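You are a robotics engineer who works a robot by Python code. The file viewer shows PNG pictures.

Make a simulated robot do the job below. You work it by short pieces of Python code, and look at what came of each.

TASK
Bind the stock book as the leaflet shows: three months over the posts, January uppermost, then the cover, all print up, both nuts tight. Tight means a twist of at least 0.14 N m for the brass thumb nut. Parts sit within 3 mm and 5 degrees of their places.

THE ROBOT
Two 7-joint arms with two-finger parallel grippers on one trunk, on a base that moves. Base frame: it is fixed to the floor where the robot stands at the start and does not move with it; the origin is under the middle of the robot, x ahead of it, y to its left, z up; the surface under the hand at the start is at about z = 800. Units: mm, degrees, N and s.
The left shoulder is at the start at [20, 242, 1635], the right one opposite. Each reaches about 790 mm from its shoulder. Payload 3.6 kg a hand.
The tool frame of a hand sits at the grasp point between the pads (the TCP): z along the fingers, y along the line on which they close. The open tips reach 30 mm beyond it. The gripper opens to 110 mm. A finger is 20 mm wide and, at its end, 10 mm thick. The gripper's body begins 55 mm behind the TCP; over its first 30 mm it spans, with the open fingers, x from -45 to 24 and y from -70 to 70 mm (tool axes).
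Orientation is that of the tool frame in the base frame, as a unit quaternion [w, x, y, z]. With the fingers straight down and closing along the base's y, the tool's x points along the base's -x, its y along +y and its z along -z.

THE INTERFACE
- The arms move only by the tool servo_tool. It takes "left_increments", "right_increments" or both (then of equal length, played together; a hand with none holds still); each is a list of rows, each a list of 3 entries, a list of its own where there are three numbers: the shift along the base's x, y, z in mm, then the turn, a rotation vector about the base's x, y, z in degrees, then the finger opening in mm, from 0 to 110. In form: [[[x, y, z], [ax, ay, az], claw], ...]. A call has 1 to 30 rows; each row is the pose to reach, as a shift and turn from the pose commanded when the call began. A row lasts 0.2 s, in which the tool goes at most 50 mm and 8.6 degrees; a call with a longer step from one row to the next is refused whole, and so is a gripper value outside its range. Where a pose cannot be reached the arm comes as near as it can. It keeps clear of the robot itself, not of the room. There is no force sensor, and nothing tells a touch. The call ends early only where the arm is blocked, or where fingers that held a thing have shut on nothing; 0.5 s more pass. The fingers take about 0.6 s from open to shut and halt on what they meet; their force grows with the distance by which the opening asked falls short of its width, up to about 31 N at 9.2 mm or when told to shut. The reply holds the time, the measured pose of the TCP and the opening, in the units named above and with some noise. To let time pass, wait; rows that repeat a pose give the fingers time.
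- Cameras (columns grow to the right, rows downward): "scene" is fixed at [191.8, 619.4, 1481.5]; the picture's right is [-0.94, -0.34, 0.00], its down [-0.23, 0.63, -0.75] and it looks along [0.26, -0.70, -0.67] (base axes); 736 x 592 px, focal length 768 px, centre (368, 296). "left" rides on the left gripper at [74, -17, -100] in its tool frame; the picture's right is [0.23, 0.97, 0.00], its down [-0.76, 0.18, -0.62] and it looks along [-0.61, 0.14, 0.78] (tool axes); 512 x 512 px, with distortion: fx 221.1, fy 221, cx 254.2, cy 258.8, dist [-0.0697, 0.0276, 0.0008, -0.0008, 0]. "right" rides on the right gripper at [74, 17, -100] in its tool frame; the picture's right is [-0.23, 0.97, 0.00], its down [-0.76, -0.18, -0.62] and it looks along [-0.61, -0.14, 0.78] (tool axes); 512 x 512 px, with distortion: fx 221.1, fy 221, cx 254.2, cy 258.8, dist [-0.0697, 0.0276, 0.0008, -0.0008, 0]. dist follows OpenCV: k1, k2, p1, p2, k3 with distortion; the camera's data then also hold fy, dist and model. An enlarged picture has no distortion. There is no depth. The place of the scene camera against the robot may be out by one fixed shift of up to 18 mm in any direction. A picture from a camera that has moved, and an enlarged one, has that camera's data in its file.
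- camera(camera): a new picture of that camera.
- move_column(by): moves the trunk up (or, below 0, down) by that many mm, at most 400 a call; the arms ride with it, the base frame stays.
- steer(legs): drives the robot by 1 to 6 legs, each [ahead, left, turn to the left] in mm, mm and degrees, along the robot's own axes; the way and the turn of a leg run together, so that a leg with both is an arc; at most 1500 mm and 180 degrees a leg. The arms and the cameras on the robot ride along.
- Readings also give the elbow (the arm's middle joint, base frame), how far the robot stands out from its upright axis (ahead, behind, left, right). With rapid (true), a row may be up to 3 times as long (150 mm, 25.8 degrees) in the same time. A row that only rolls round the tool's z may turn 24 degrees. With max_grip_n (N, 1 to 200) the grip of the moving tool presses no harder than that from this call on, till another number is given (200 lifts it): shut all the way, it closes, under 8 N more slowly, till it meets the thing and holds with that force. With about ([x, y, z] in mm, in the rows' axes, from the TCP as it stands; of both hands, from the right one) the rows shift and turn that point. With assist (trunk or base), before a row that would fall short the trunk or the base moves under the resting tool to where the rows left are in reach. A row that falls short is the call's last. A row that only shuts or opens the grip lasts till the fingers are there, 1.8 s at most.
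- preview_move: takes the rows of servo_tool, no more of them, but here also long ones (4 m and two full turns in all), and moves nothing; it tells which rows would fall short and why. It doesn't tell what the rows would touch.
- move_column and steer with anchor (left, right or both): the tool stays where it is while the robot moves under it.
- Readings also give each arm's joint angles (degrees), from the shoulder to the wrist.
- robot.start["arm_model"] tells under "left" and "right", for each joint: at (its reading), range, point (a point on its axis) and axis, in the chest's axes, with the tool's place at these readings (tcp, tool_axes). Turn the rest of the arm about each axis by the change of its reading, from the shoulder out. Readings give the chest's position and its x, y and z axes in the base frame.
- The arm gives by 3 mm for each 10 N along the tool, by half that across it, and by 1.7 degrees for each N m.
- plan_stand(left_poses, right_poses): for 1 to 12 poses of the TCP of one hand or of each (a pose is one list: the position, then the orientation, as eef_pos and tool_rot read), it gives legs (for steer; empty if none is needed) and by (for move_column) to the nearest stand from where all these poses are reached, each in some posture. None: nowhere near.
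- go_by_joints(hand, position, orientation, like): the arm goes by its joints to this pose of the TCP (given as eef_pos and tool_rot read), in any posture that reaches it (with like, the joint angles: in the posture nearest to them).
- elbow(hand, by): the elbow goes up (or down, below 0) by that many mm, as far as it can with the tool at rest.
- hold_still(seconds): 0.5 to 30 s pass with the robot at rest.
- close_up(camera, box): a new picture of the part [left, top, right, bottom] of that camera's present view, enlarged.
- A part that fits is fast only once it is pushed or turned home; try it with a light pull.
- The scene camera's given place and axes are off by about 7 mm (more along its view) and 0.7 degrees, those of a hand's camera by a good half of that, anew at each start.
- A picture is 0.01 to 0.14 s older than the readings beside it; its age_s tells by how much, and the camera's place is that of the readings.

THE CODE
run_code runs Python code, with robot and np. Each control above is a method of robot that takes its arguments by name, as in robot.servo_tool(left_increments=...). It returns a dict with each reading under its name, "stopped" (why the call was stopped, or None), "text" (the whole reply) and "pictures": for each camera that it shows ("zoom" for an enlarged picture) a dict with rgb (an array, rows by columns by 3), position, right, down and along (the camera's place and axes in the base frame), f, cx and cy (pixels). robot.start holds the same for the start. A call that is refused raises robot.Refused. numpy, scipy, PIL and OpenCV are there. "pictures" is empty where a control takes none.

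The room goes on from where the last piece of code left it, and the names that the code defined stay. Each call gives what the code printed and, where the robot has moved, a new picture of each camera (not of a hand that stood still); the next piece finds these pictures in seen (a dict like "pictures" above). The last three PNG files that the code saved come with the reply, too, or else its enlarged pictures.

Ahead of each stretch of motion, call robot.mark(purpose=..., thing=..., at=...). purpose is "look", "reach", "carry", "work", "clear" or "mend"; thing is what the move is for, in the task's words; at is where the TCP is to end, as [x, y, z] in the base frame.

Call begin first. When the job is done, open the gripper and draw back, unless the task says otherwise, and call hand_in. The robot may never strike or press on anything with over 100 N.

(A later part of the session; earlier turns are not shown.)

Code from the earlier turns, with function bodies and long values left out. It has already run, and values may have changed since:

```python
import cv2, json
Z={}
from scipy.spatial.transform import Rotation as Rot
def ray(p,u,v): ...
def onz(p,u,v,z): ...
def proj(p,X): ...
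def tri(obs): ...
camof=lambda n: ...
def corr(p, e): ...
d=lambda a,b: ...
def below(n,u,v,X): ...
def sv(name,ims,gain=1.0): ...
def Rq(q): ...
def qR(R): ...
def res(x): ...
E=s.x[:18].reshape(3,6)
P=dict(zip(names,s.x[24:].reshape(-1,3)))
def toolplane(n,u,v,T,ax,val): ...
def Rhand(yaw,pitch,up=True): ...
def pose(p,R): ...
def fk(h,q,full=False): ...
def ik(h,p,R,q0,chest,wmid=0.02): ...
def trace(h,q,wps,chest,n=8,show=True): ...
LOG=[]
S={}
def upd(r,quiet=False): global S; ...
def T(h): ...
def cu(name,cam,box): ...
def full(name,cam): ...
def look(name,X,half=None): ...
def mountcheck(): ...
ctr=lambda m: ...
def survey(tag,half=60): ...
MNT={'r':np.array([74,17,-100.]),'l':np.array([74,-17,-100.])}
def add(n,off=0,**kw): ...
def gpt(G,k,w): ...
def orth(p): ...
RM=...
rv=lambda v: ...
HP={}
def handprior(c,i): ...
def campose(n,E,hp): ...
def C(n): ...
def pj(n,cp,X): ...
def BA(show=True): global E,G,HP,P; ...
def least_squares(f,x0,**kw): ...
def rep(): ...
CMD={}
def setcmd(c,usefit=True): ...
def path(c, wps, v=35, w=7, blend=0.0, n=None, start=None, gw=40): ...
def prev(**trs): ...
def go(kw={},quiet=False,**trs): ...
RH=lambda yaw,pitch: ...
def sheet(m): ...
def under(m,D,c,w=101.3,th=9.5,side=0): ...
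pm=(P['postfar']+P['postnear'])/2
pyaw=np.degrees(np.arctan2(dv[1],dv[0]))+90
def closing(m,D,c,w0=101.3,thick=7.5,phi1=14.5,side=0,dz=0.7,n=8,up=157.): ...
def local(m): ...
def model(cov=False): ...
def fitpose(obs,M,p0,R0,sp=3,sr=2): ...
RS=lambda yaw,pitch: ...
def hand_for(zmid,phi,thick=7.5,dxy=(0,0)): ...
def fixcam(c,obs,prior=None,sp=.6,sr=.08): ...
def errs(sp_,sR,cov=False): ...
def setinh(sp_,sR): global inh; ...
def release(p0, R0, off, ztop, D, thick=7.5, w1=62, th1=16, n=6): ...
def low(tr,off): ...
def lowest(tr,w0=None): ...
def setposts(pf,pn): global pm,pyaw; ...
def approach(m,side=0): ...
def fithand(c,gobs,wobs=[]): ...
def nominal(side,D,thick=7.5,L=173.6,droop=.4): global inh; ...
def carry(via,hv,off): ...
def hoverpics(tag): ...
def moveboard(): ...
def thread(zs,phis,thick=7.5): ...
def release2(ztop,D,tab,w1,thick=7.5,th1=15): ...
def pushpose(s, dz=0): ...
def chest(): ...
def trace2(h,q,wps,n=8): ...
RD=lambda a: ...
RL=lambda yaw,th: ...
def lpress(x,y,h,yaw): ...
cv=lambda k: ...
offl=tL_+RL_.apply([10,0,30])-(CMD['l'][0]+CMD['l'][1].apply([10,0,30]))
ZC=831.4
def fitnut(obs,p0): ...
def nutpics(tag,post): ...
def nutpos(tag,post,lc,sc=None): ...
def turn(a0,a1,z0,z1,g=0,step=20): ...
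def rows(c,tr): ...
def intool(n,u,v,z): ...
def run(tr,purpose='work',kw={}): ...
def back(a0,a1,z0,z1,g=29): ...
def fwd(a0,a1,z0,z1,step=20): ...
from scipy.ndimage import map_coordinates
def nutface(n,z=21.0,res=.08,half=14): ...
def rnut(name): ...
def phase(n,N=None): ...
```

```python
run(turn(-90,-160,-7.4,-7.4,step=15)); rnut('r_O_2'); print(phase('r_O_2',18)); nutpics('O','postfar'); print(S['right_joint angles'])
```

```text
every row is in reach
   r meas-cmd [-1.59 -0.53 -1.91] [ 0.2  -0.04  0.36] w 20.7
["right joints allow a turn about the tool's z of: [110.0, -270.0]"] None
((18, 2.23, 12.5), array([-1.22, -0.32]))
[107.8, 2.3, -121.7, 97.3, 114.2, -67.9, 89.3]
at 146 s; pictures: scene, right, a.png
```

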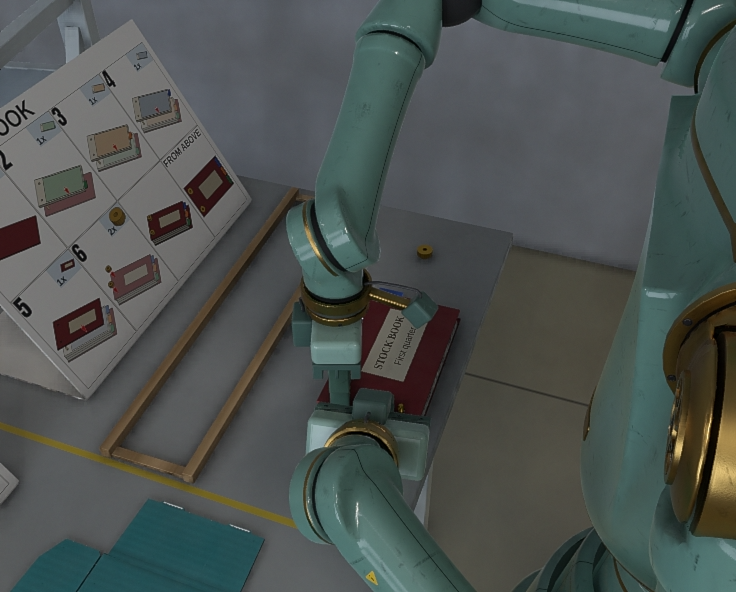

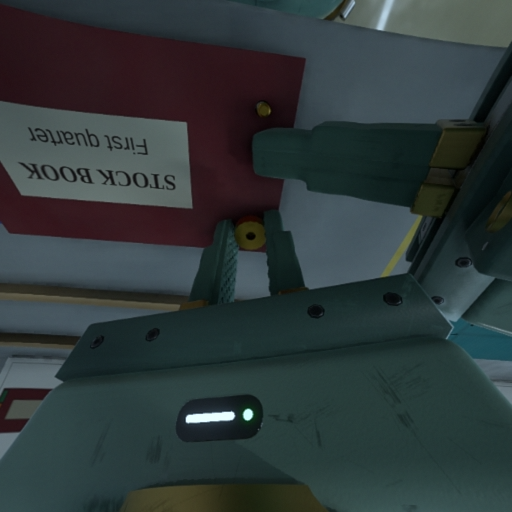

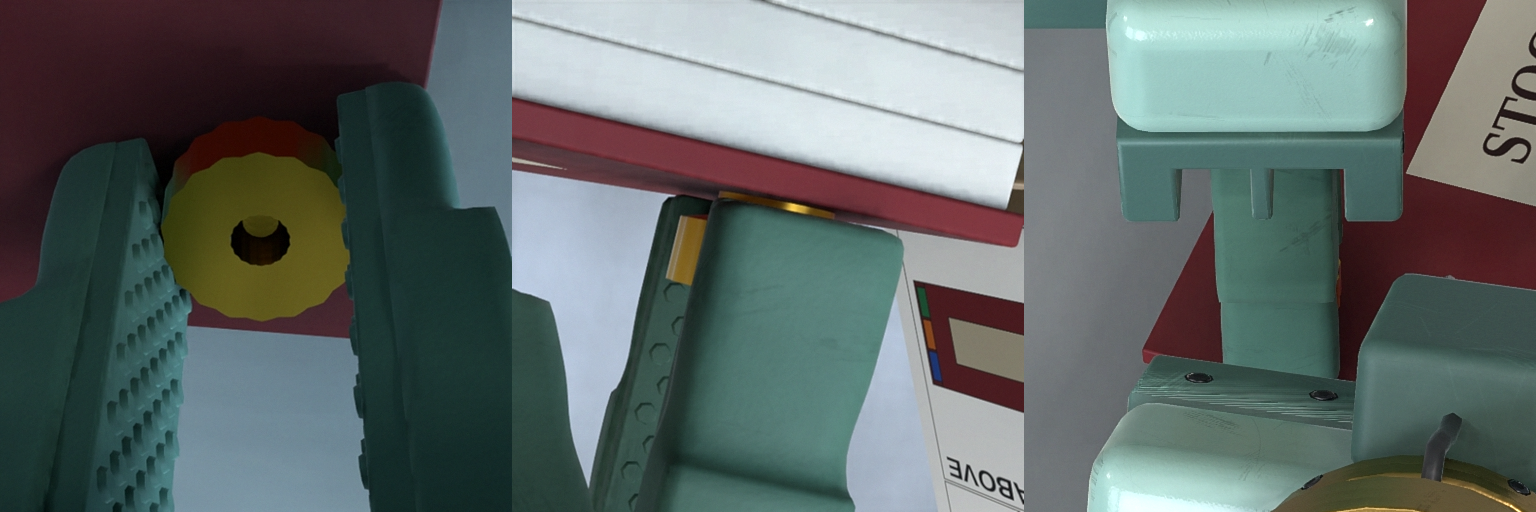

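```python
run(turn(-160,-230,-7.4,-7.2,step=15)); rnut('r_P_2'); print(phase('r_P_2',18)); nutpics('P','postfar'); print(S['right_joint angles'])
sv('b.png',[cv2.resize(Z[f'l_{t}_1']['rgb'][165:265,190:340],None,fx=2.5,fy=2.5,interpolation=cv2.INTER_CUBIC) for t in 'LMNP'],1.8)
```

```text
every row is in reach
   r meas-cmd [-1.67 -1.09 -1.22] [0.14 0.14 0.51] w 20.7
["right joints allow a turn about the tool's z of: [40.0, -340.0]"] None
((18, 2.14, 12.2), array([-1.3 , -0.39]))
[115.5, -3.5, -131.0, 97.0, 120.6, -55.6, 152.6]
at 147 s; pictures: scene, right, a.png, b.png
```

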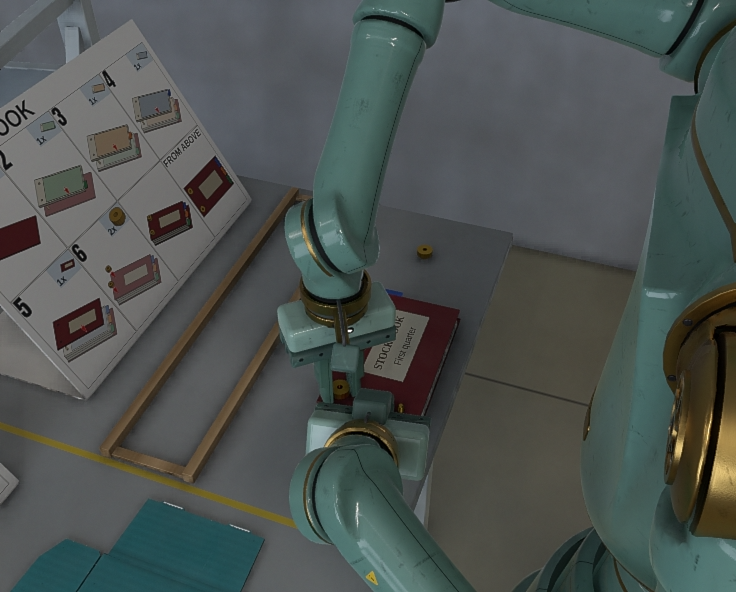

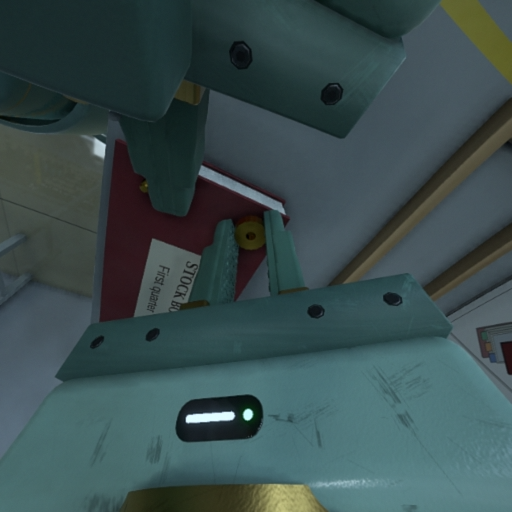

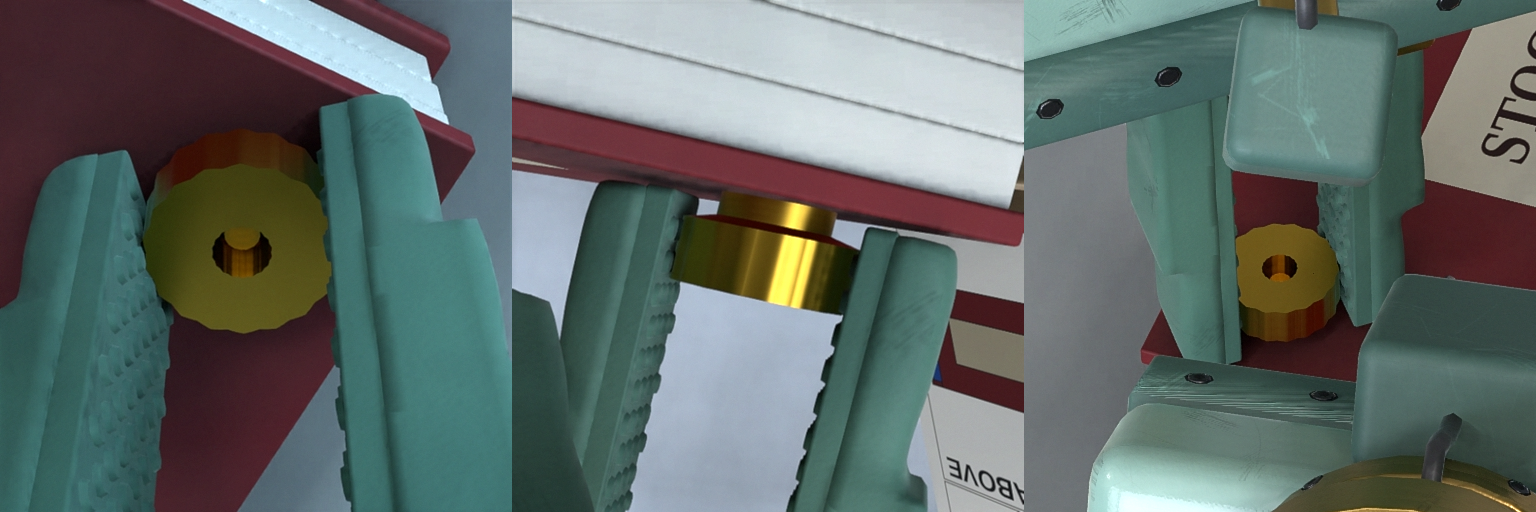

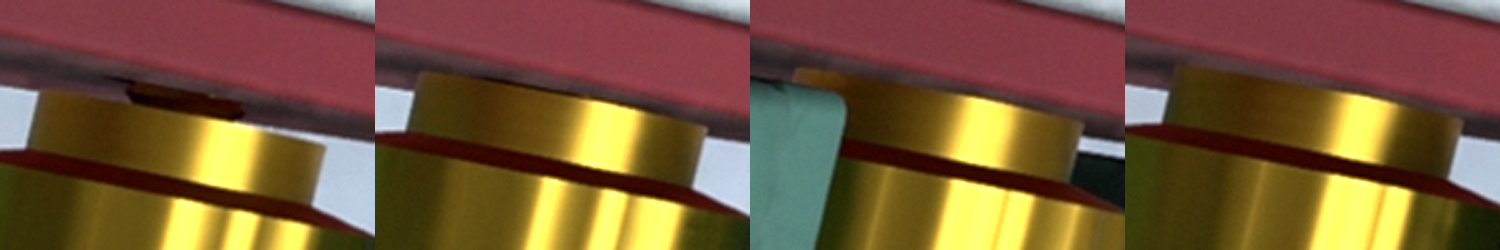

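```python
def dph(a,b): return (a-b+10)%20-10
def snug(tag,a0,zc,steps,first=True):
    rnut(f'r_{tag}_0'); p0=phase(f'r_{tag}_0',18)[0][2]; a=a0; print('start phase',p0)
    for i,da in enumerate(steps):
        run(fwd(a,a-da,zc,zc,step=15) if (i==0 and first) else turn(a,a-da,zc,zc,step=15)); a-=da
        rnut(f'r_{tag}_s{i}'); ph=phase(f'r_{tag}_s{i}',18); dd=dph(ph[0][2],p0); p0=ph[0][2]; print('at',a,ph,'change',round(dd,1))
        if abs(dd)>1.5: break
    return a
run(back(-230,30,-7.2,-6.6))
a_now=snug('Q',30,-6.6,[70,70,70,50]); nutpics('Q','postfar')
```

```text
every row is in reach
   r meas-cmd [-0.65 -0.32 -0.91] [0.03 0.07 0.39] w 28.6
["right joints allow a turn about the tool's z of: [300.0, -80.0]"] None
start phase 12.7
every row is in reach
   r meas-cmd [-1.12 -0.74 -1.39] [-0.06 -0.15  0.29] w 21.3
["right joints allow a turn about the tool's z of: [230.0, -150.0]"] None
at -40 ((18, 1.72, 12.9), array([-0.02,  0.09])) change 0.2
every row is in reach
   r meas-cmd [-0.31  0.24 -0.71] [ 0.01 -0.08  0.36] w 20.7
["right joints allow a turn about the tool's z of: [160.0, -220.0]"] None
at -110 ((18, 1.65, 13.0), array([ 0.9 , -0.01])) change 0.1
every row is in reach
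   r meas-cmd [-0.69 -0.5  -0.73] [-0.03 -0.02  0.38] w 20.7
["right joints allow a turn about the tool's z of: [90.0, -290.0]"] None
at -180 ((18, 2.16, 11.1), array([1. , 0.1])) change -1.9
at 157 s; pictures: scene, right, a.png
```

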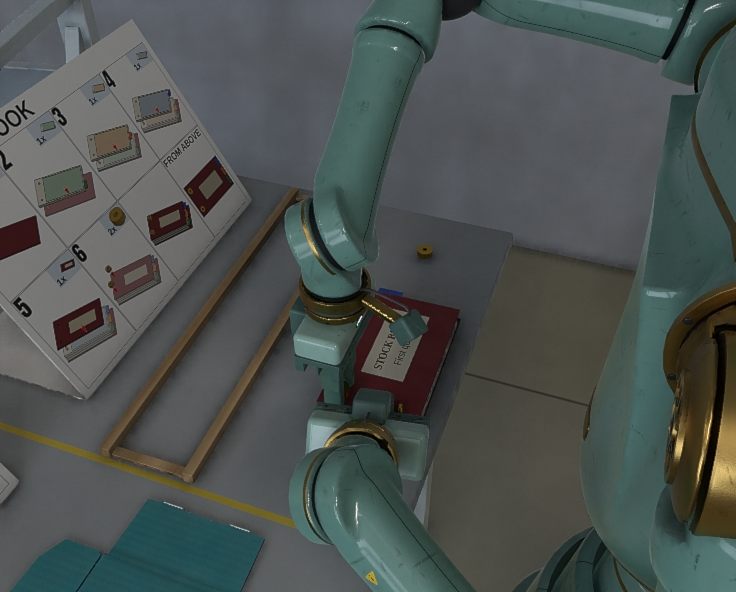

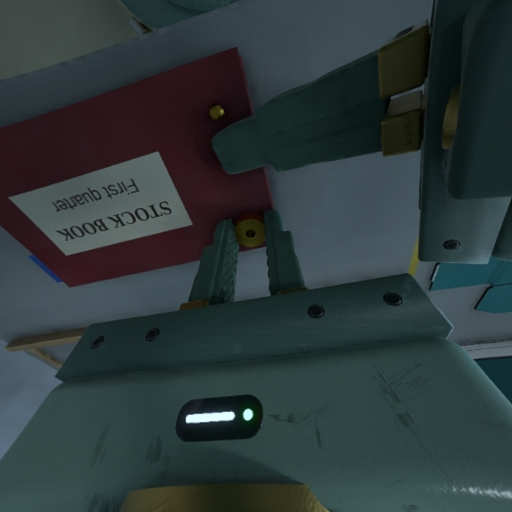

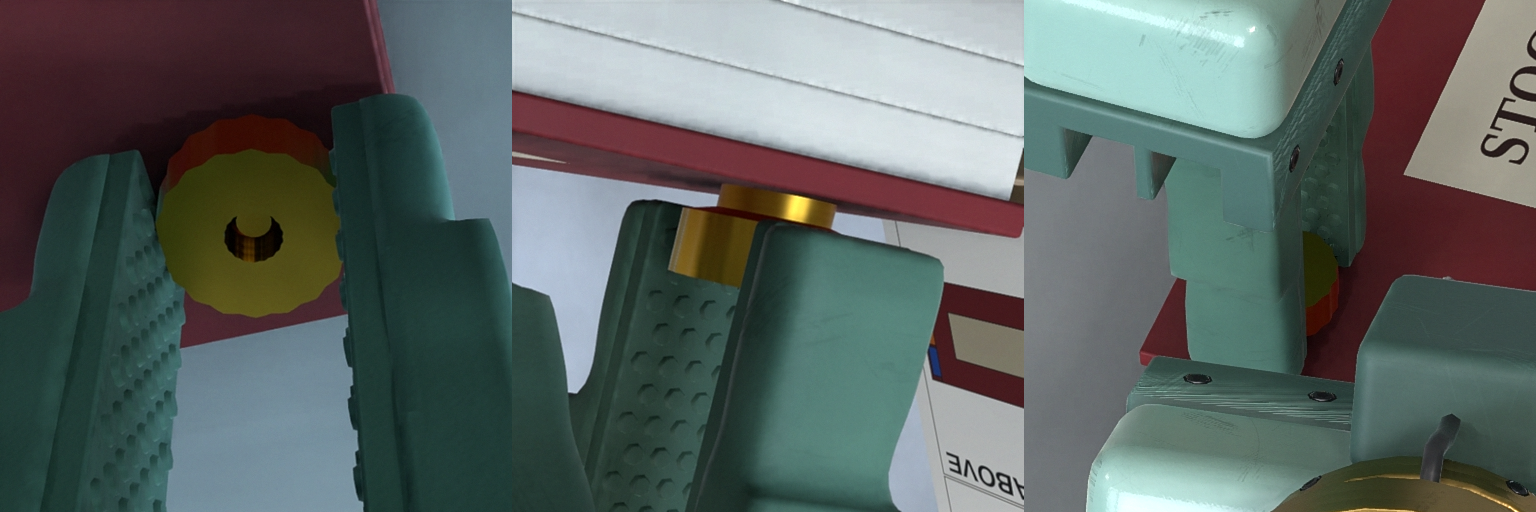

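```python
a_now=snug('R',a_now,-6.6,[7,7,27],first=False); nutpics('R','postfar')
```

```text
start phase 11.1
every row is in reach
   r meas-cmd [-0.21 -0.47 -0.31] [0.02 0.02 0.59] w 21.1
["right joints allow a turn about the tool's z of: [80.0, -300.0]"] None
at -187 ((18, 2.51, 7.0), array([0.94, 0.13])) change -4.1
at 157 s; pictures: scene, right, a.png
```

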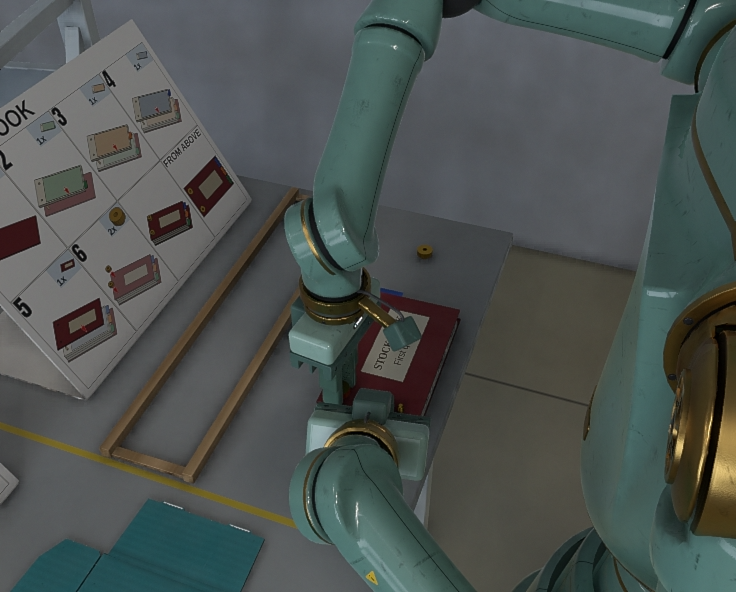

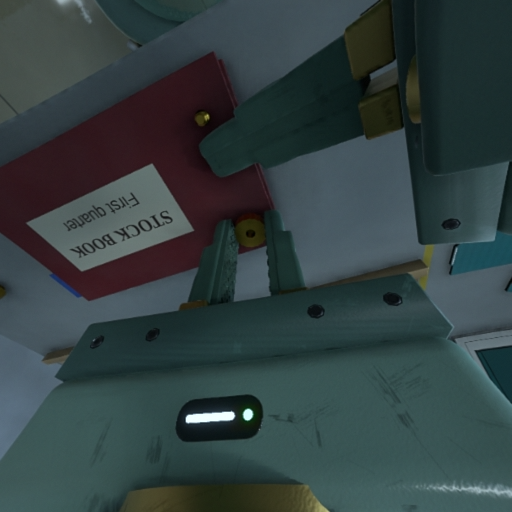

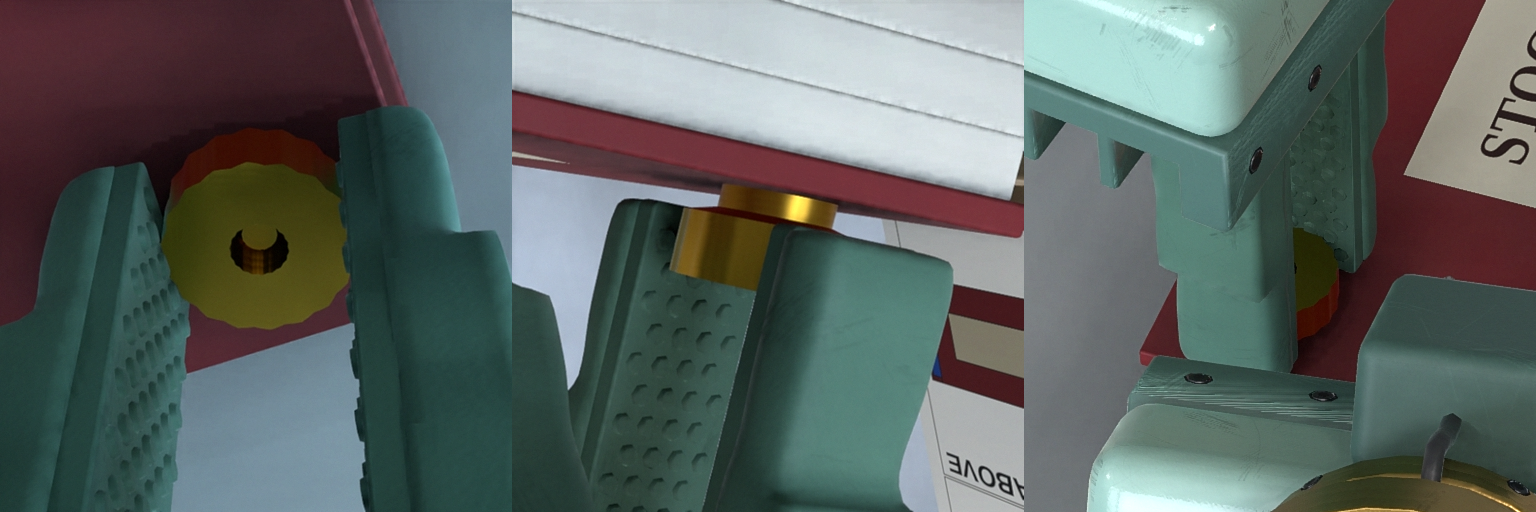

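```python
def snap(tag):
    full(f'r_{tag}_f','right')
    for i,b in enumerate(BOX): cu(f'r_{tag}_b{i}','right',b)
def shift(a,b):
    A=cv2.GaussianBlur(Z[a]['rgb'].astype('f4').mean(-1),(0,0),1.5); B=cv2.GaussianBlur(Z[b]['rgb'].astype('f4').mean(-1),(0,0),1.5)
    W=np.eye(2,3,dtype='f4'); cc,W=cv2.findTransformECC(A,B,W,cv2.MOTION_AFFINE,(3,200,1e-6)); return W@[256,256,1]
def spring(t0,t1):
    o=MNT['r']+RM['r']@E[1,:3]; M=RM['r']@rv(E[1,3:])
    def tl(n,u,v): p=Z[n]; dd=M@[(u-p['cx'])/p['f'],(v-p['cy'])/p['f'],1]; return (o+dd*(33-o[2])/dd[2])[:2]
    A=np.array([tl(f'r_{t0}_b{i}',256,256) for i in range(len(BOX))]); B=np.array([tl(f'r_{t1}_b{i}',*shift(f'r_{t0}_b{i}',f'r_{t1}_b{i}')) for i in range(len(BOX))])
    a=A-A.mean(0); b=B-B.mean(0); ang=np.degrees(np.arctan2((a[:,0]*b[:,1]-a[:,1]*b[:,0]).sum(),(a*b).sum()))
    r=np.degrees(Rot.from_matrix(orth(Z[f'r_{t1}_f'])@orth(Z[f'r_{t0}_f']).T).as_rotvec())
    print('book turned in the hand view by',round(ang,3),'shifts',(B-A).round(2).tolist(),'; reading turned by',r)
run(turn(-187,-219,-6.6,-6.6,step=9),kw=dict(max_grip_n=200)); rnut('r_S_2'); print(phase('r_S_2',18),S['right_joint angles'],S['right_tool_rot'])
def boxes(pts):
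    p=corr(robot.camera(camera='right')['pictures']['right'],E[1]); return [[u-25,v-25,u+25,v+25] for u,v in proj(p,pts) if 25<u<487 and 25<v<280]
lab=[np.r_[pm[:2],ZC]+Rot.from_euler('z',pyaw,degrees=True).apply(x) for x in([-42,25,0],[-42,-25,0],[-148,25,0],[-148,-25,0])]
BOX=boxes(lab); print(np.round(BOX)); snap('S0')
sv('b.png',[f'r_S0_b{i}' for i in range(len(BOX))][:3],1.2)
```

```text
every row is in reach
   r meas-cmd [ 0.72 -0.62  0.16] [-0.    0.12  0.94] w 20.7
["right joints allow a turn about the tool's z of: [50.0, -330.0]"] None
((18, 1.5, 13.8), array([0.76, 0.12])) [114.3, -2.5, -129.4, 96.9, 119.7, -57.8, 142.2] [-0.001, 0.326, 0.945, 0.0]
[[120. 197. 170. 247.]
 [182. 231. 232. 281.]]
at 159 s; pictures: scene, right, b.png
```

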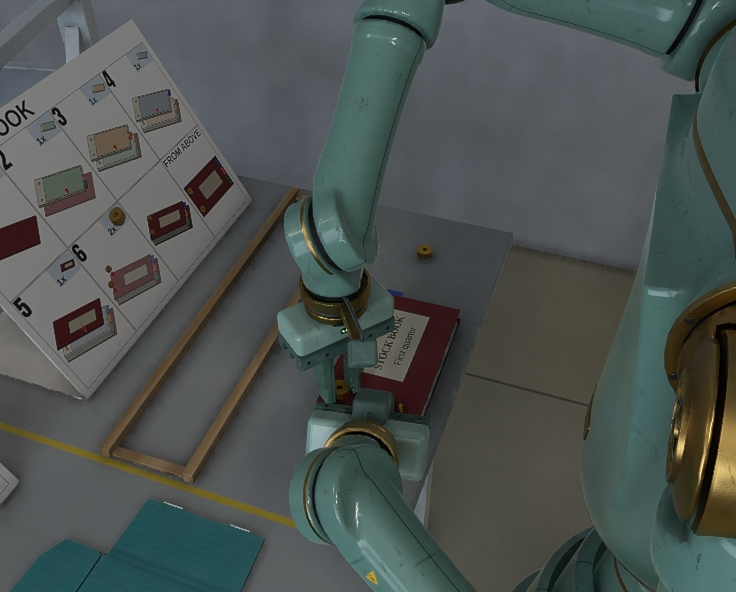

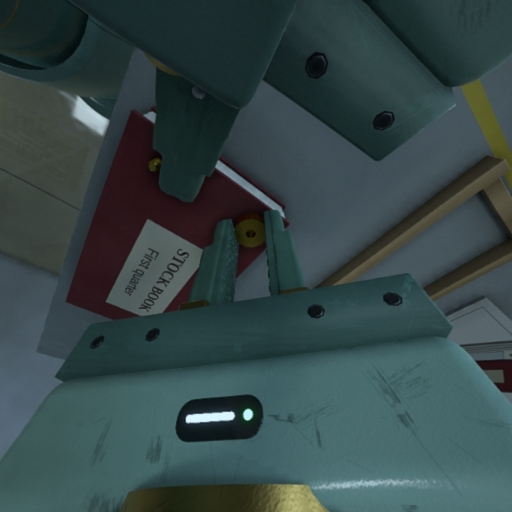

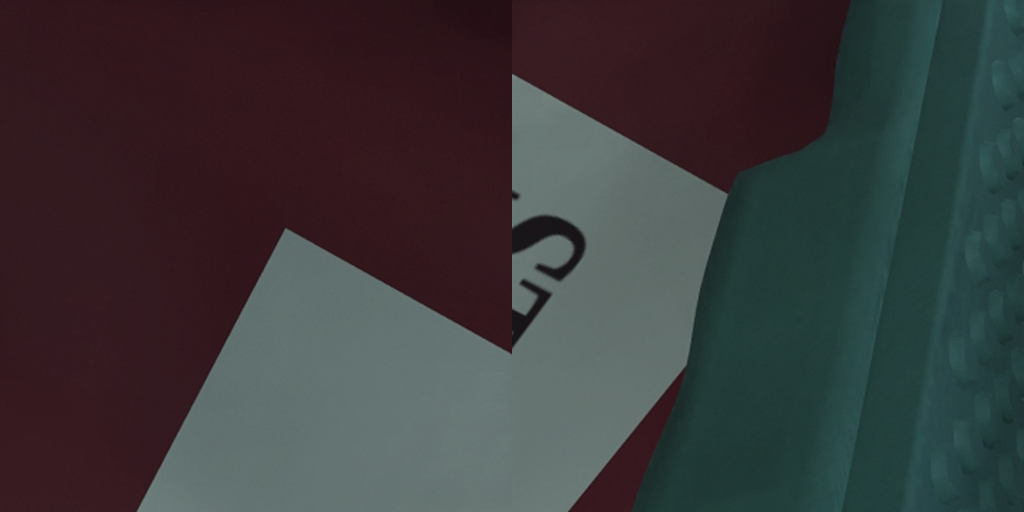

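```python
BOX=[[u-22,v-22,u+22,v+22] for u,v in[(150,265),(72,292),(485,175)]]; snap('S0')
run([(CMD['r'][0],CMD['r'][1],30)],'clear'); snap('S1'); spring('S0','S1'); print(S['right_joint angles'],S['right_tool_rot']); rnut('r_S_3'); print(phase('r_S_3',18)); nutpics('S','postfar')
```

```text
every row is in reach
   r meas-cmd [-0.28 -0.6   0.28] [0.03 0.14 0.3 ] w 29.8
["right joints allow a turn about the tool's z of: [50.0, -330.0]"] None
book turned in the hand view by -0.721 shifts [[-1.23, 0.2], [-2.23, 0.31], [1.85, 0.05]] ; reading turned by [-0.03  0.08 -0.71]
[114.4, -2.5, -129.5, 96.9, 119.8, -57.7, 142.7] [-0.001, 0.331, 0.944, 0.001]
((18, 2.08, 14.5), array([0.65, 0.26]))
at 160 s; pictures: scene, right, a.png
```

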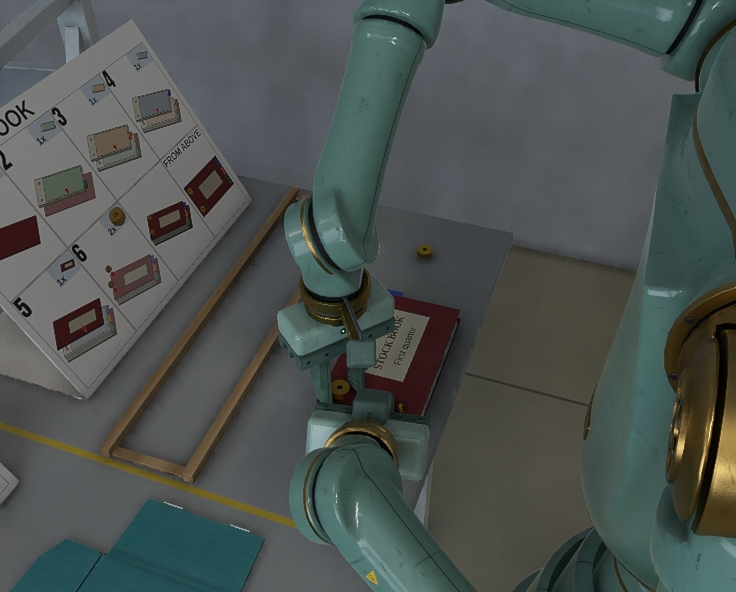

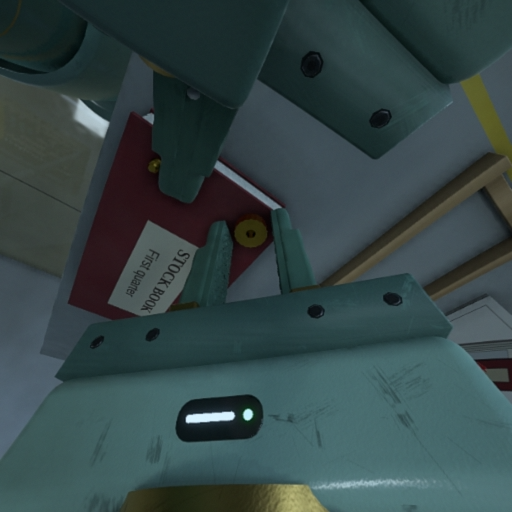

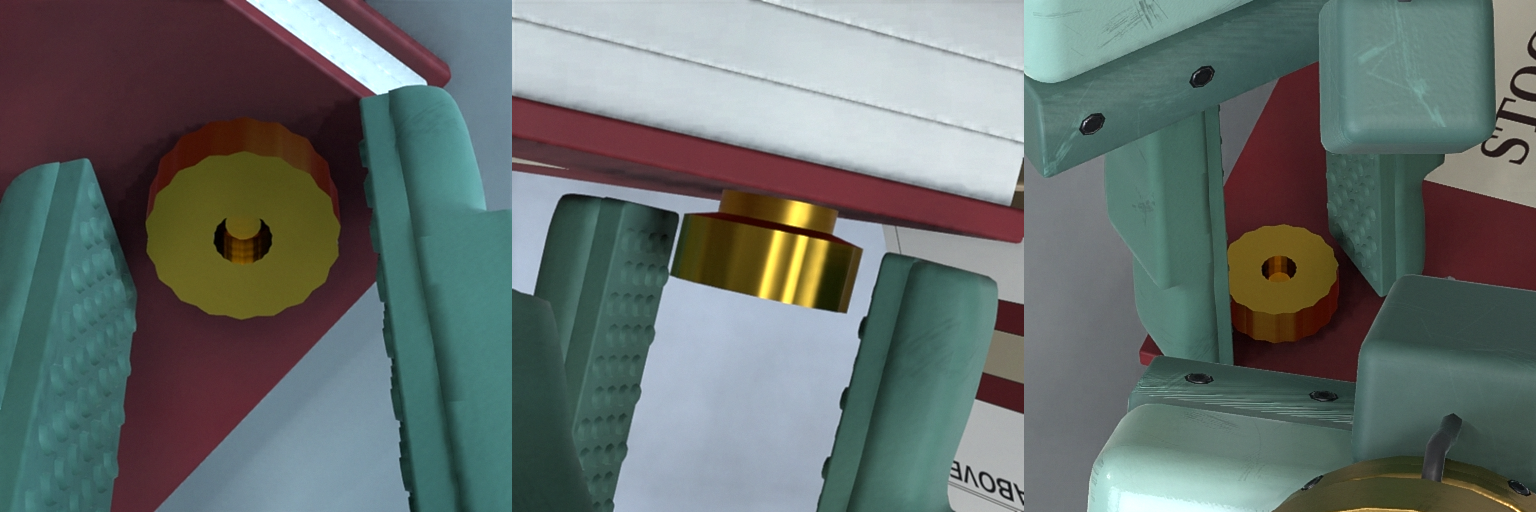

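```python
nB=np.r_[P['nutB'][:2],0]; p=CMD['r'][0]; offr=np.array([-.5,-.5,0.3])
tr_r=path('r',[(p+[0,0,22],RD(-217),31),(p+[0,-40,30],RD(-195),32),(nB+[0,25,885],RD(-80),32),(nB+[0,0,866]-offr,RD(-62),32),(nB+[0,0,848]-offr,RD(-60),32)],v=22,w=8,blend=.6)
n=len(tr_r); print(n)
tr_l=[CMD['l']]*8+path('l',[lpress(362,124,9,-80),lpress(389,124,9,-105),lpress(389,123,5,-105)],n=n-8,v=5,w=4,blend=.5)
if 'every row' in prev(r=tr_r,l=tr_l):
    robot.mark(purpose='reach',thing='thumb nut',at=tr_r[-1][0].tolist()); go(r=tr_r,l=tr_l)
    look('r_T_1',P['nutB'],43); look('s_T_1',P['nutB']+[0,0,50],55); look('l_T_1',P['postfar']-[10,0,5],43); look('l_T_2',P['postnear']+[0,0,-5],43); look('s_T_2',pm,55)
    sv('a.png',['r_T_1','l_T_1','l_T_2'],1.6); sv('b.png',['s_T_1','s_T_2'],1.4)
```

```text
24
every row is in reach
t 165.4 stopped None
  left [393.1, 144.1, 859.9] [0.303, 0.687, 0.526, -0.399] 0.0 [25.9, 20.2, -27.3, 102.3, 115.6, -103.3, -34.9] [184.6, 437.5, 895.3]
  right [408.2, -182.2, 846.7] [0.001, 0.868, -0.497, 0.0] 32.8 [104.5, 57.9, -123.9, 117.9, 98.8, -74.5, -37.3] [265.5, -394.0, 1172.3]
   r meas-cmd [-0.79 -0.24 -0.96] [-0.12  0.08  0.3 ] w 32.8
   l meas-cmd [-1.59  0.87  0.2 ] [-0.04  0.2  -0.18] w 0.0
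["left joints allow a turn about the tool's z of: [160.0, -260.0]", "right joints allow a turn about the tool's z of: [210.0, -130.0]"] None
at 165 s; pictures: scene, right, left, a.png, b.png
```

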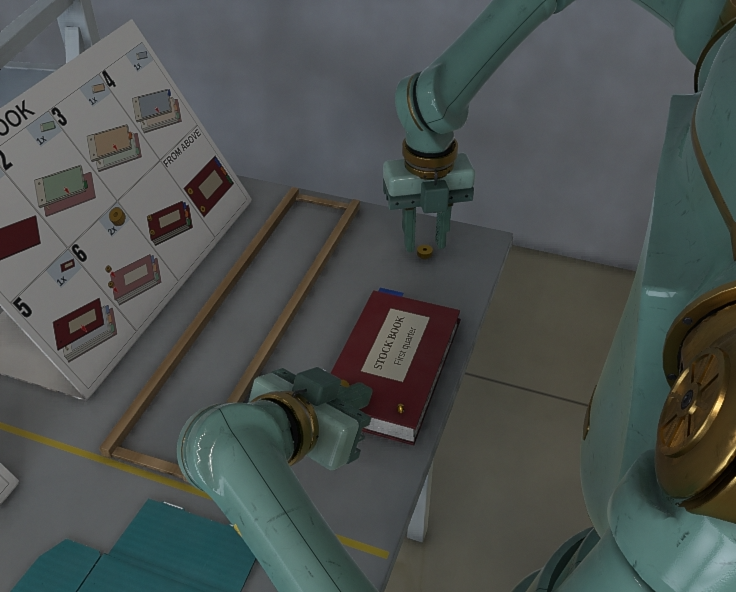

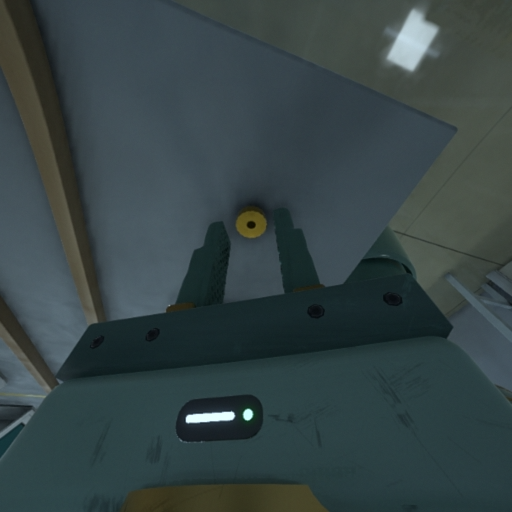

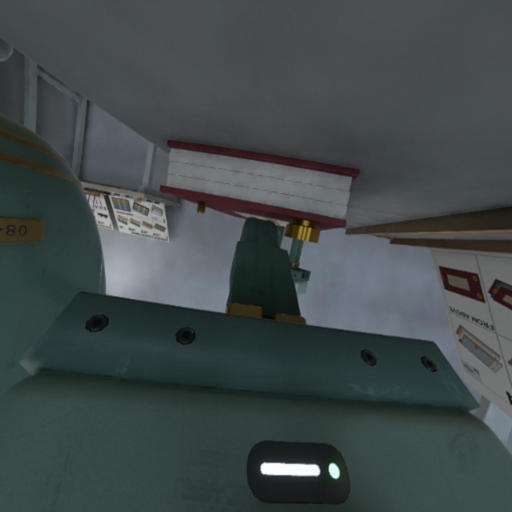

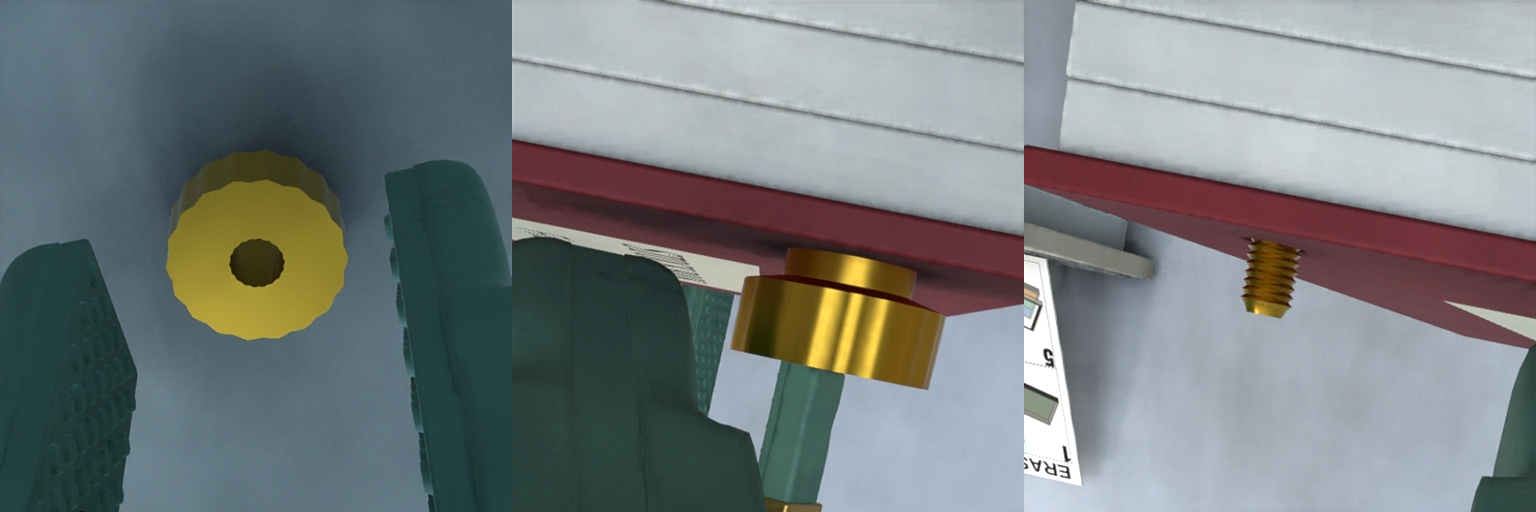

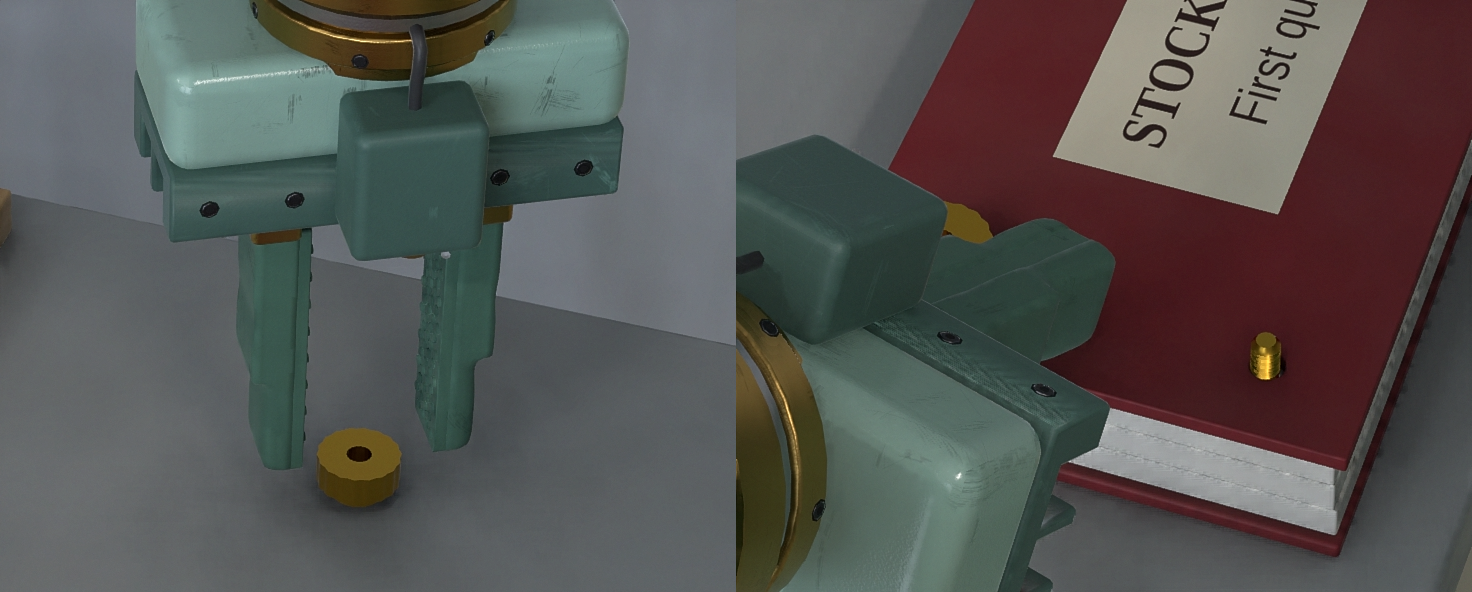

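```python
pn=onz(C('s_T_2'),1266.5-736,339,839.6); print(pn-P['postnear']); P['postnear']=pn
tR_,RR_=fithand('r',[('s_T_1',('so',-1,-1),209.5,209),('s_T_1',('si',-1,-1),294.5,200),('s_T_1',('si',-1,1),499.5,177),('s_T_1',('so',-1,1),583.5,167.5)],[('r_T_1','nutB',257,263)])
print('nut in tool',RR_.inv().apply(P['nutB']-tR_)); offr=tR_-CMD['r'][0]
assert np.linalg.norm(offr)<2.5
g=nB+[0,0,833.6]-offr
tr_r=path('r',[(g,RD(-60),32)],n=4)+[(g,RD(-60),0)]
pl=lpress(389,123,-2.4,-105); pl=(pl[0]-[0,0,offl[2]],pl[1],0)
tr_l=path('l',[pl],n=5)
robot.mark(purpose='reach',thing='thumb nut',at=g.tolist()); go(r=tr_r,l=tr_l)
look('s_U_0',pm,55)
hv=np.r_[P['postnear'][:2],877.5]-[-.3,-.8,.6]
tr=path('r',[(g+[0,0,18],RD(-60),0),(g+[-3,20,52],RD(-42),0),(hv+[0,-30,18],RD(86),0),(hv+[0,0,9],RD(100),0),(hv,RD(100),0)],v=22,w=8,blend=.6)
print(len(tr)); base=hv-[0,0,4.5]
prev(r=tr+turn(100,-235,-3,-5,step=90))
if 18<S['right_gripper_width']<23 and 'every row' in prev(r=tr):
    robot.mark(purpose='carry',thing='thumb nut',at=hv.tolist()); go(r=tr)
    look('r_U_1',P['postnear']+[0,0,10],43); look('l_U_1',P['postnear']+[0,0,5],43); look('s_U_1',P['postnear']+[0,0,30],55)
    sv('a.png',['r_U_1','l_U_1'],1.6); sv('b.png',['s_U_0','s_U_1'],1.4)
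```

```text
[0.67 0.52 0.  ]
  res [ 0.41  0.03  0.28 -0.3  -0.03  0.21 -0.67  0.55 -0.35 -0.44] 
  act-cmd [ 0.01 -0.98 -0.62] [-0.12  0.09  0.3 ]
nut in tool [-0.7   0.11 35.17]
t 167.1 stopped None
  left [394.0, 142.8, 854.1] [0.306, 0.686, 0.525, -0.399] 0.0 [25.6, 19.9, -27.1, 101.2, 115.5, -103.1, -36.3] [185.7, 435.7, 893.3]
  right [407.7, -180.6, 833.6] [0.001, 0.867, -0.498, 0.0] 20.9 [102.3, 57.0, -123.8, 116.6, 96.9, -72.7, -37.5] [265.4, -391.7, 1168.1]
   r meas-cmd [-1.19  0.56 -0.48] [-0.04  0.09  0.23] w 20.9
   l meas-cmd [-0.79  0.25  2.12] [-0.38  0.08 -0.13] w 0.0
["left joints allow a turn about the tool's z of: [150.0, -260.0]", "right joints allow a turn about the tool's z of: [210.0, -130.0]"] None
24
every row is in reach
every row is in reach
t 172.2 stopped None
  left [394.0, 142.9, 854.1] [0.306, 0.686, 0.525, -0.399] 0.0 [25.6, 19.9, -27.1, 101.2, 115.5, -103.1, -36.4] [189.5, 436.0, 895.0]
  right [344.9, 117.2, 875.4] [0.0, 0.64, 0.768, 0.002] 20.9 [94.0, 8.6, -105.5, 111.4, 106.2, -91.5, -148.3] [386.9, -159.5, 1138.8]
   r meas-cmd [-1.08 -0.08 -1.25] [ 0.14 -0.14  0.38] w 20.9
["right joints allow a turn about the tool's z of: [360.0, -30.0]"] None
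at 172 s; pictures: scene, right, left, a.png, b.png
```

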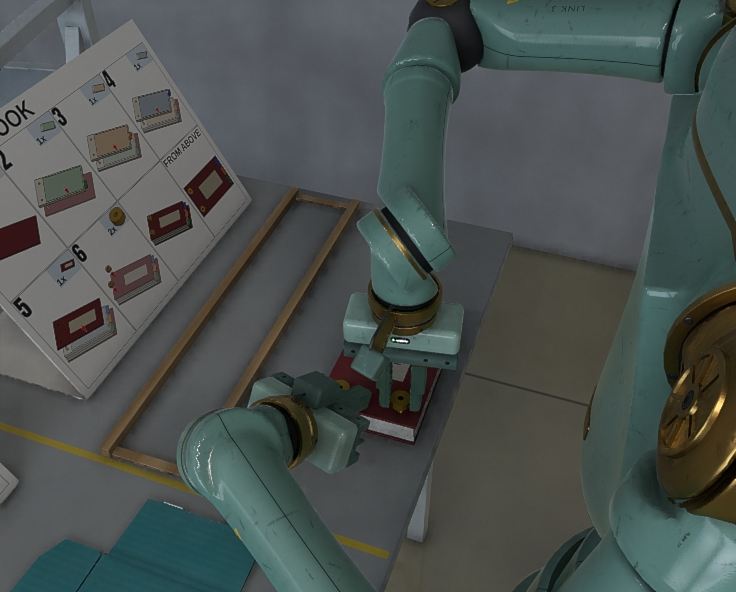

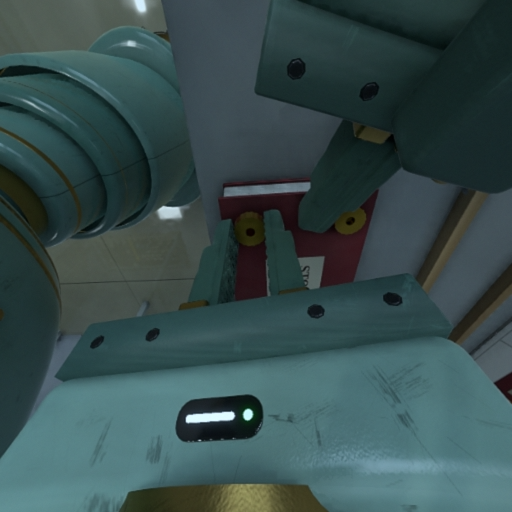

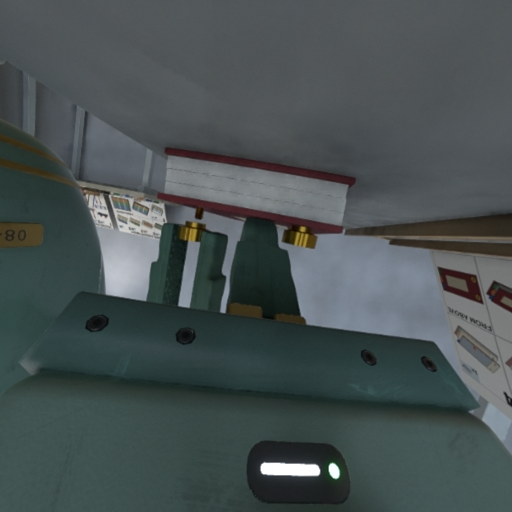

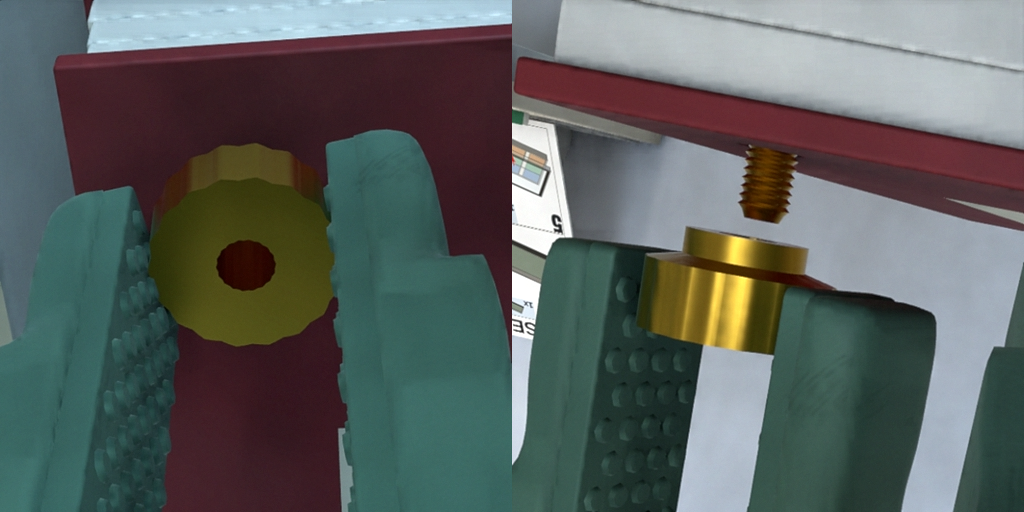

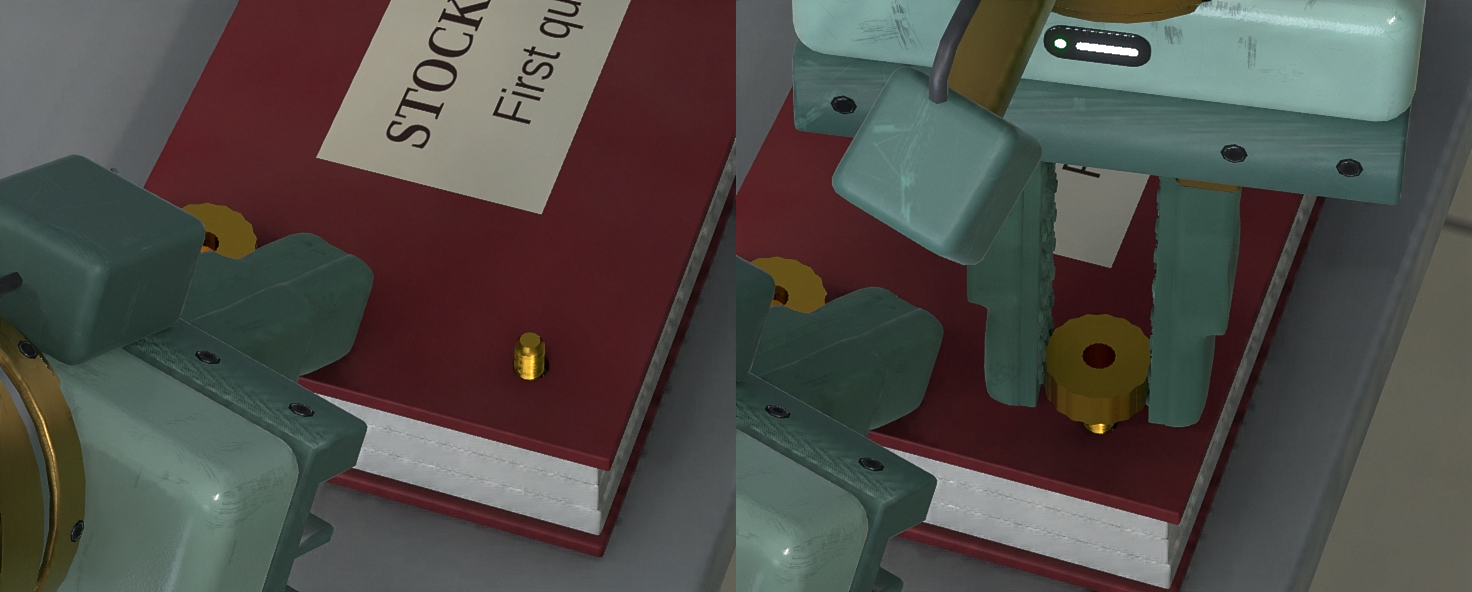

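```python
fithand('l',[('s_U_1',('si',-1,-1),777-736,411),('s_U_1',('so',-1,-1),871-736,464)],[('l_U_1','postnear',763-512,219)]*8)
nb=fitnut([('l_U_1',0,747-512,238),('s_U_1',11.9,1099-736,355)],P['postnear']+[0,0,3]); print('nut bottom - post top',nb-P['postnear'],intool('r_U_1',246,265,21.7))
LHOLD=HP[('l',len(LOG)-1)]
base=CMD['r'][0]-(nb-P['postnear'])
if np.linalg.norm((nb-P['postnear'])[:2])<3:
    run([(base+[0,0,dz],RD(100),0) for dz in(2,1,-.5,-2.5,-4.5)],'carry'); nutpics('V','postnear')
```

```text
res [ 0.94  0.71  0.32  0.19 -0.12 -0.11 -0.12 -0.11 -0.12 -0.11 -0.12 -0.11 -0.12 -0.11 -0.12 -0.11 -0.12 -0.11 -0.12 -0.11] 
  act-cmd [0.37 0.63 2.29] [-0.36  0.13 -0.2 ]
  res [0.3  0.24 0.45 0.51]
nut bottom - post top [-0.39  2.55  2.51] [ 1.41  0.21 21.7 ]
every row is in reach
   r meas-cmd [-1.19  0.05  0.24] [0.11 0.01 0.27] w 20.9
["right joints allow a turn about the tool's z of: [360.0, -20.0]"] None
at 174 s; pictures: scene, right, a.png
```

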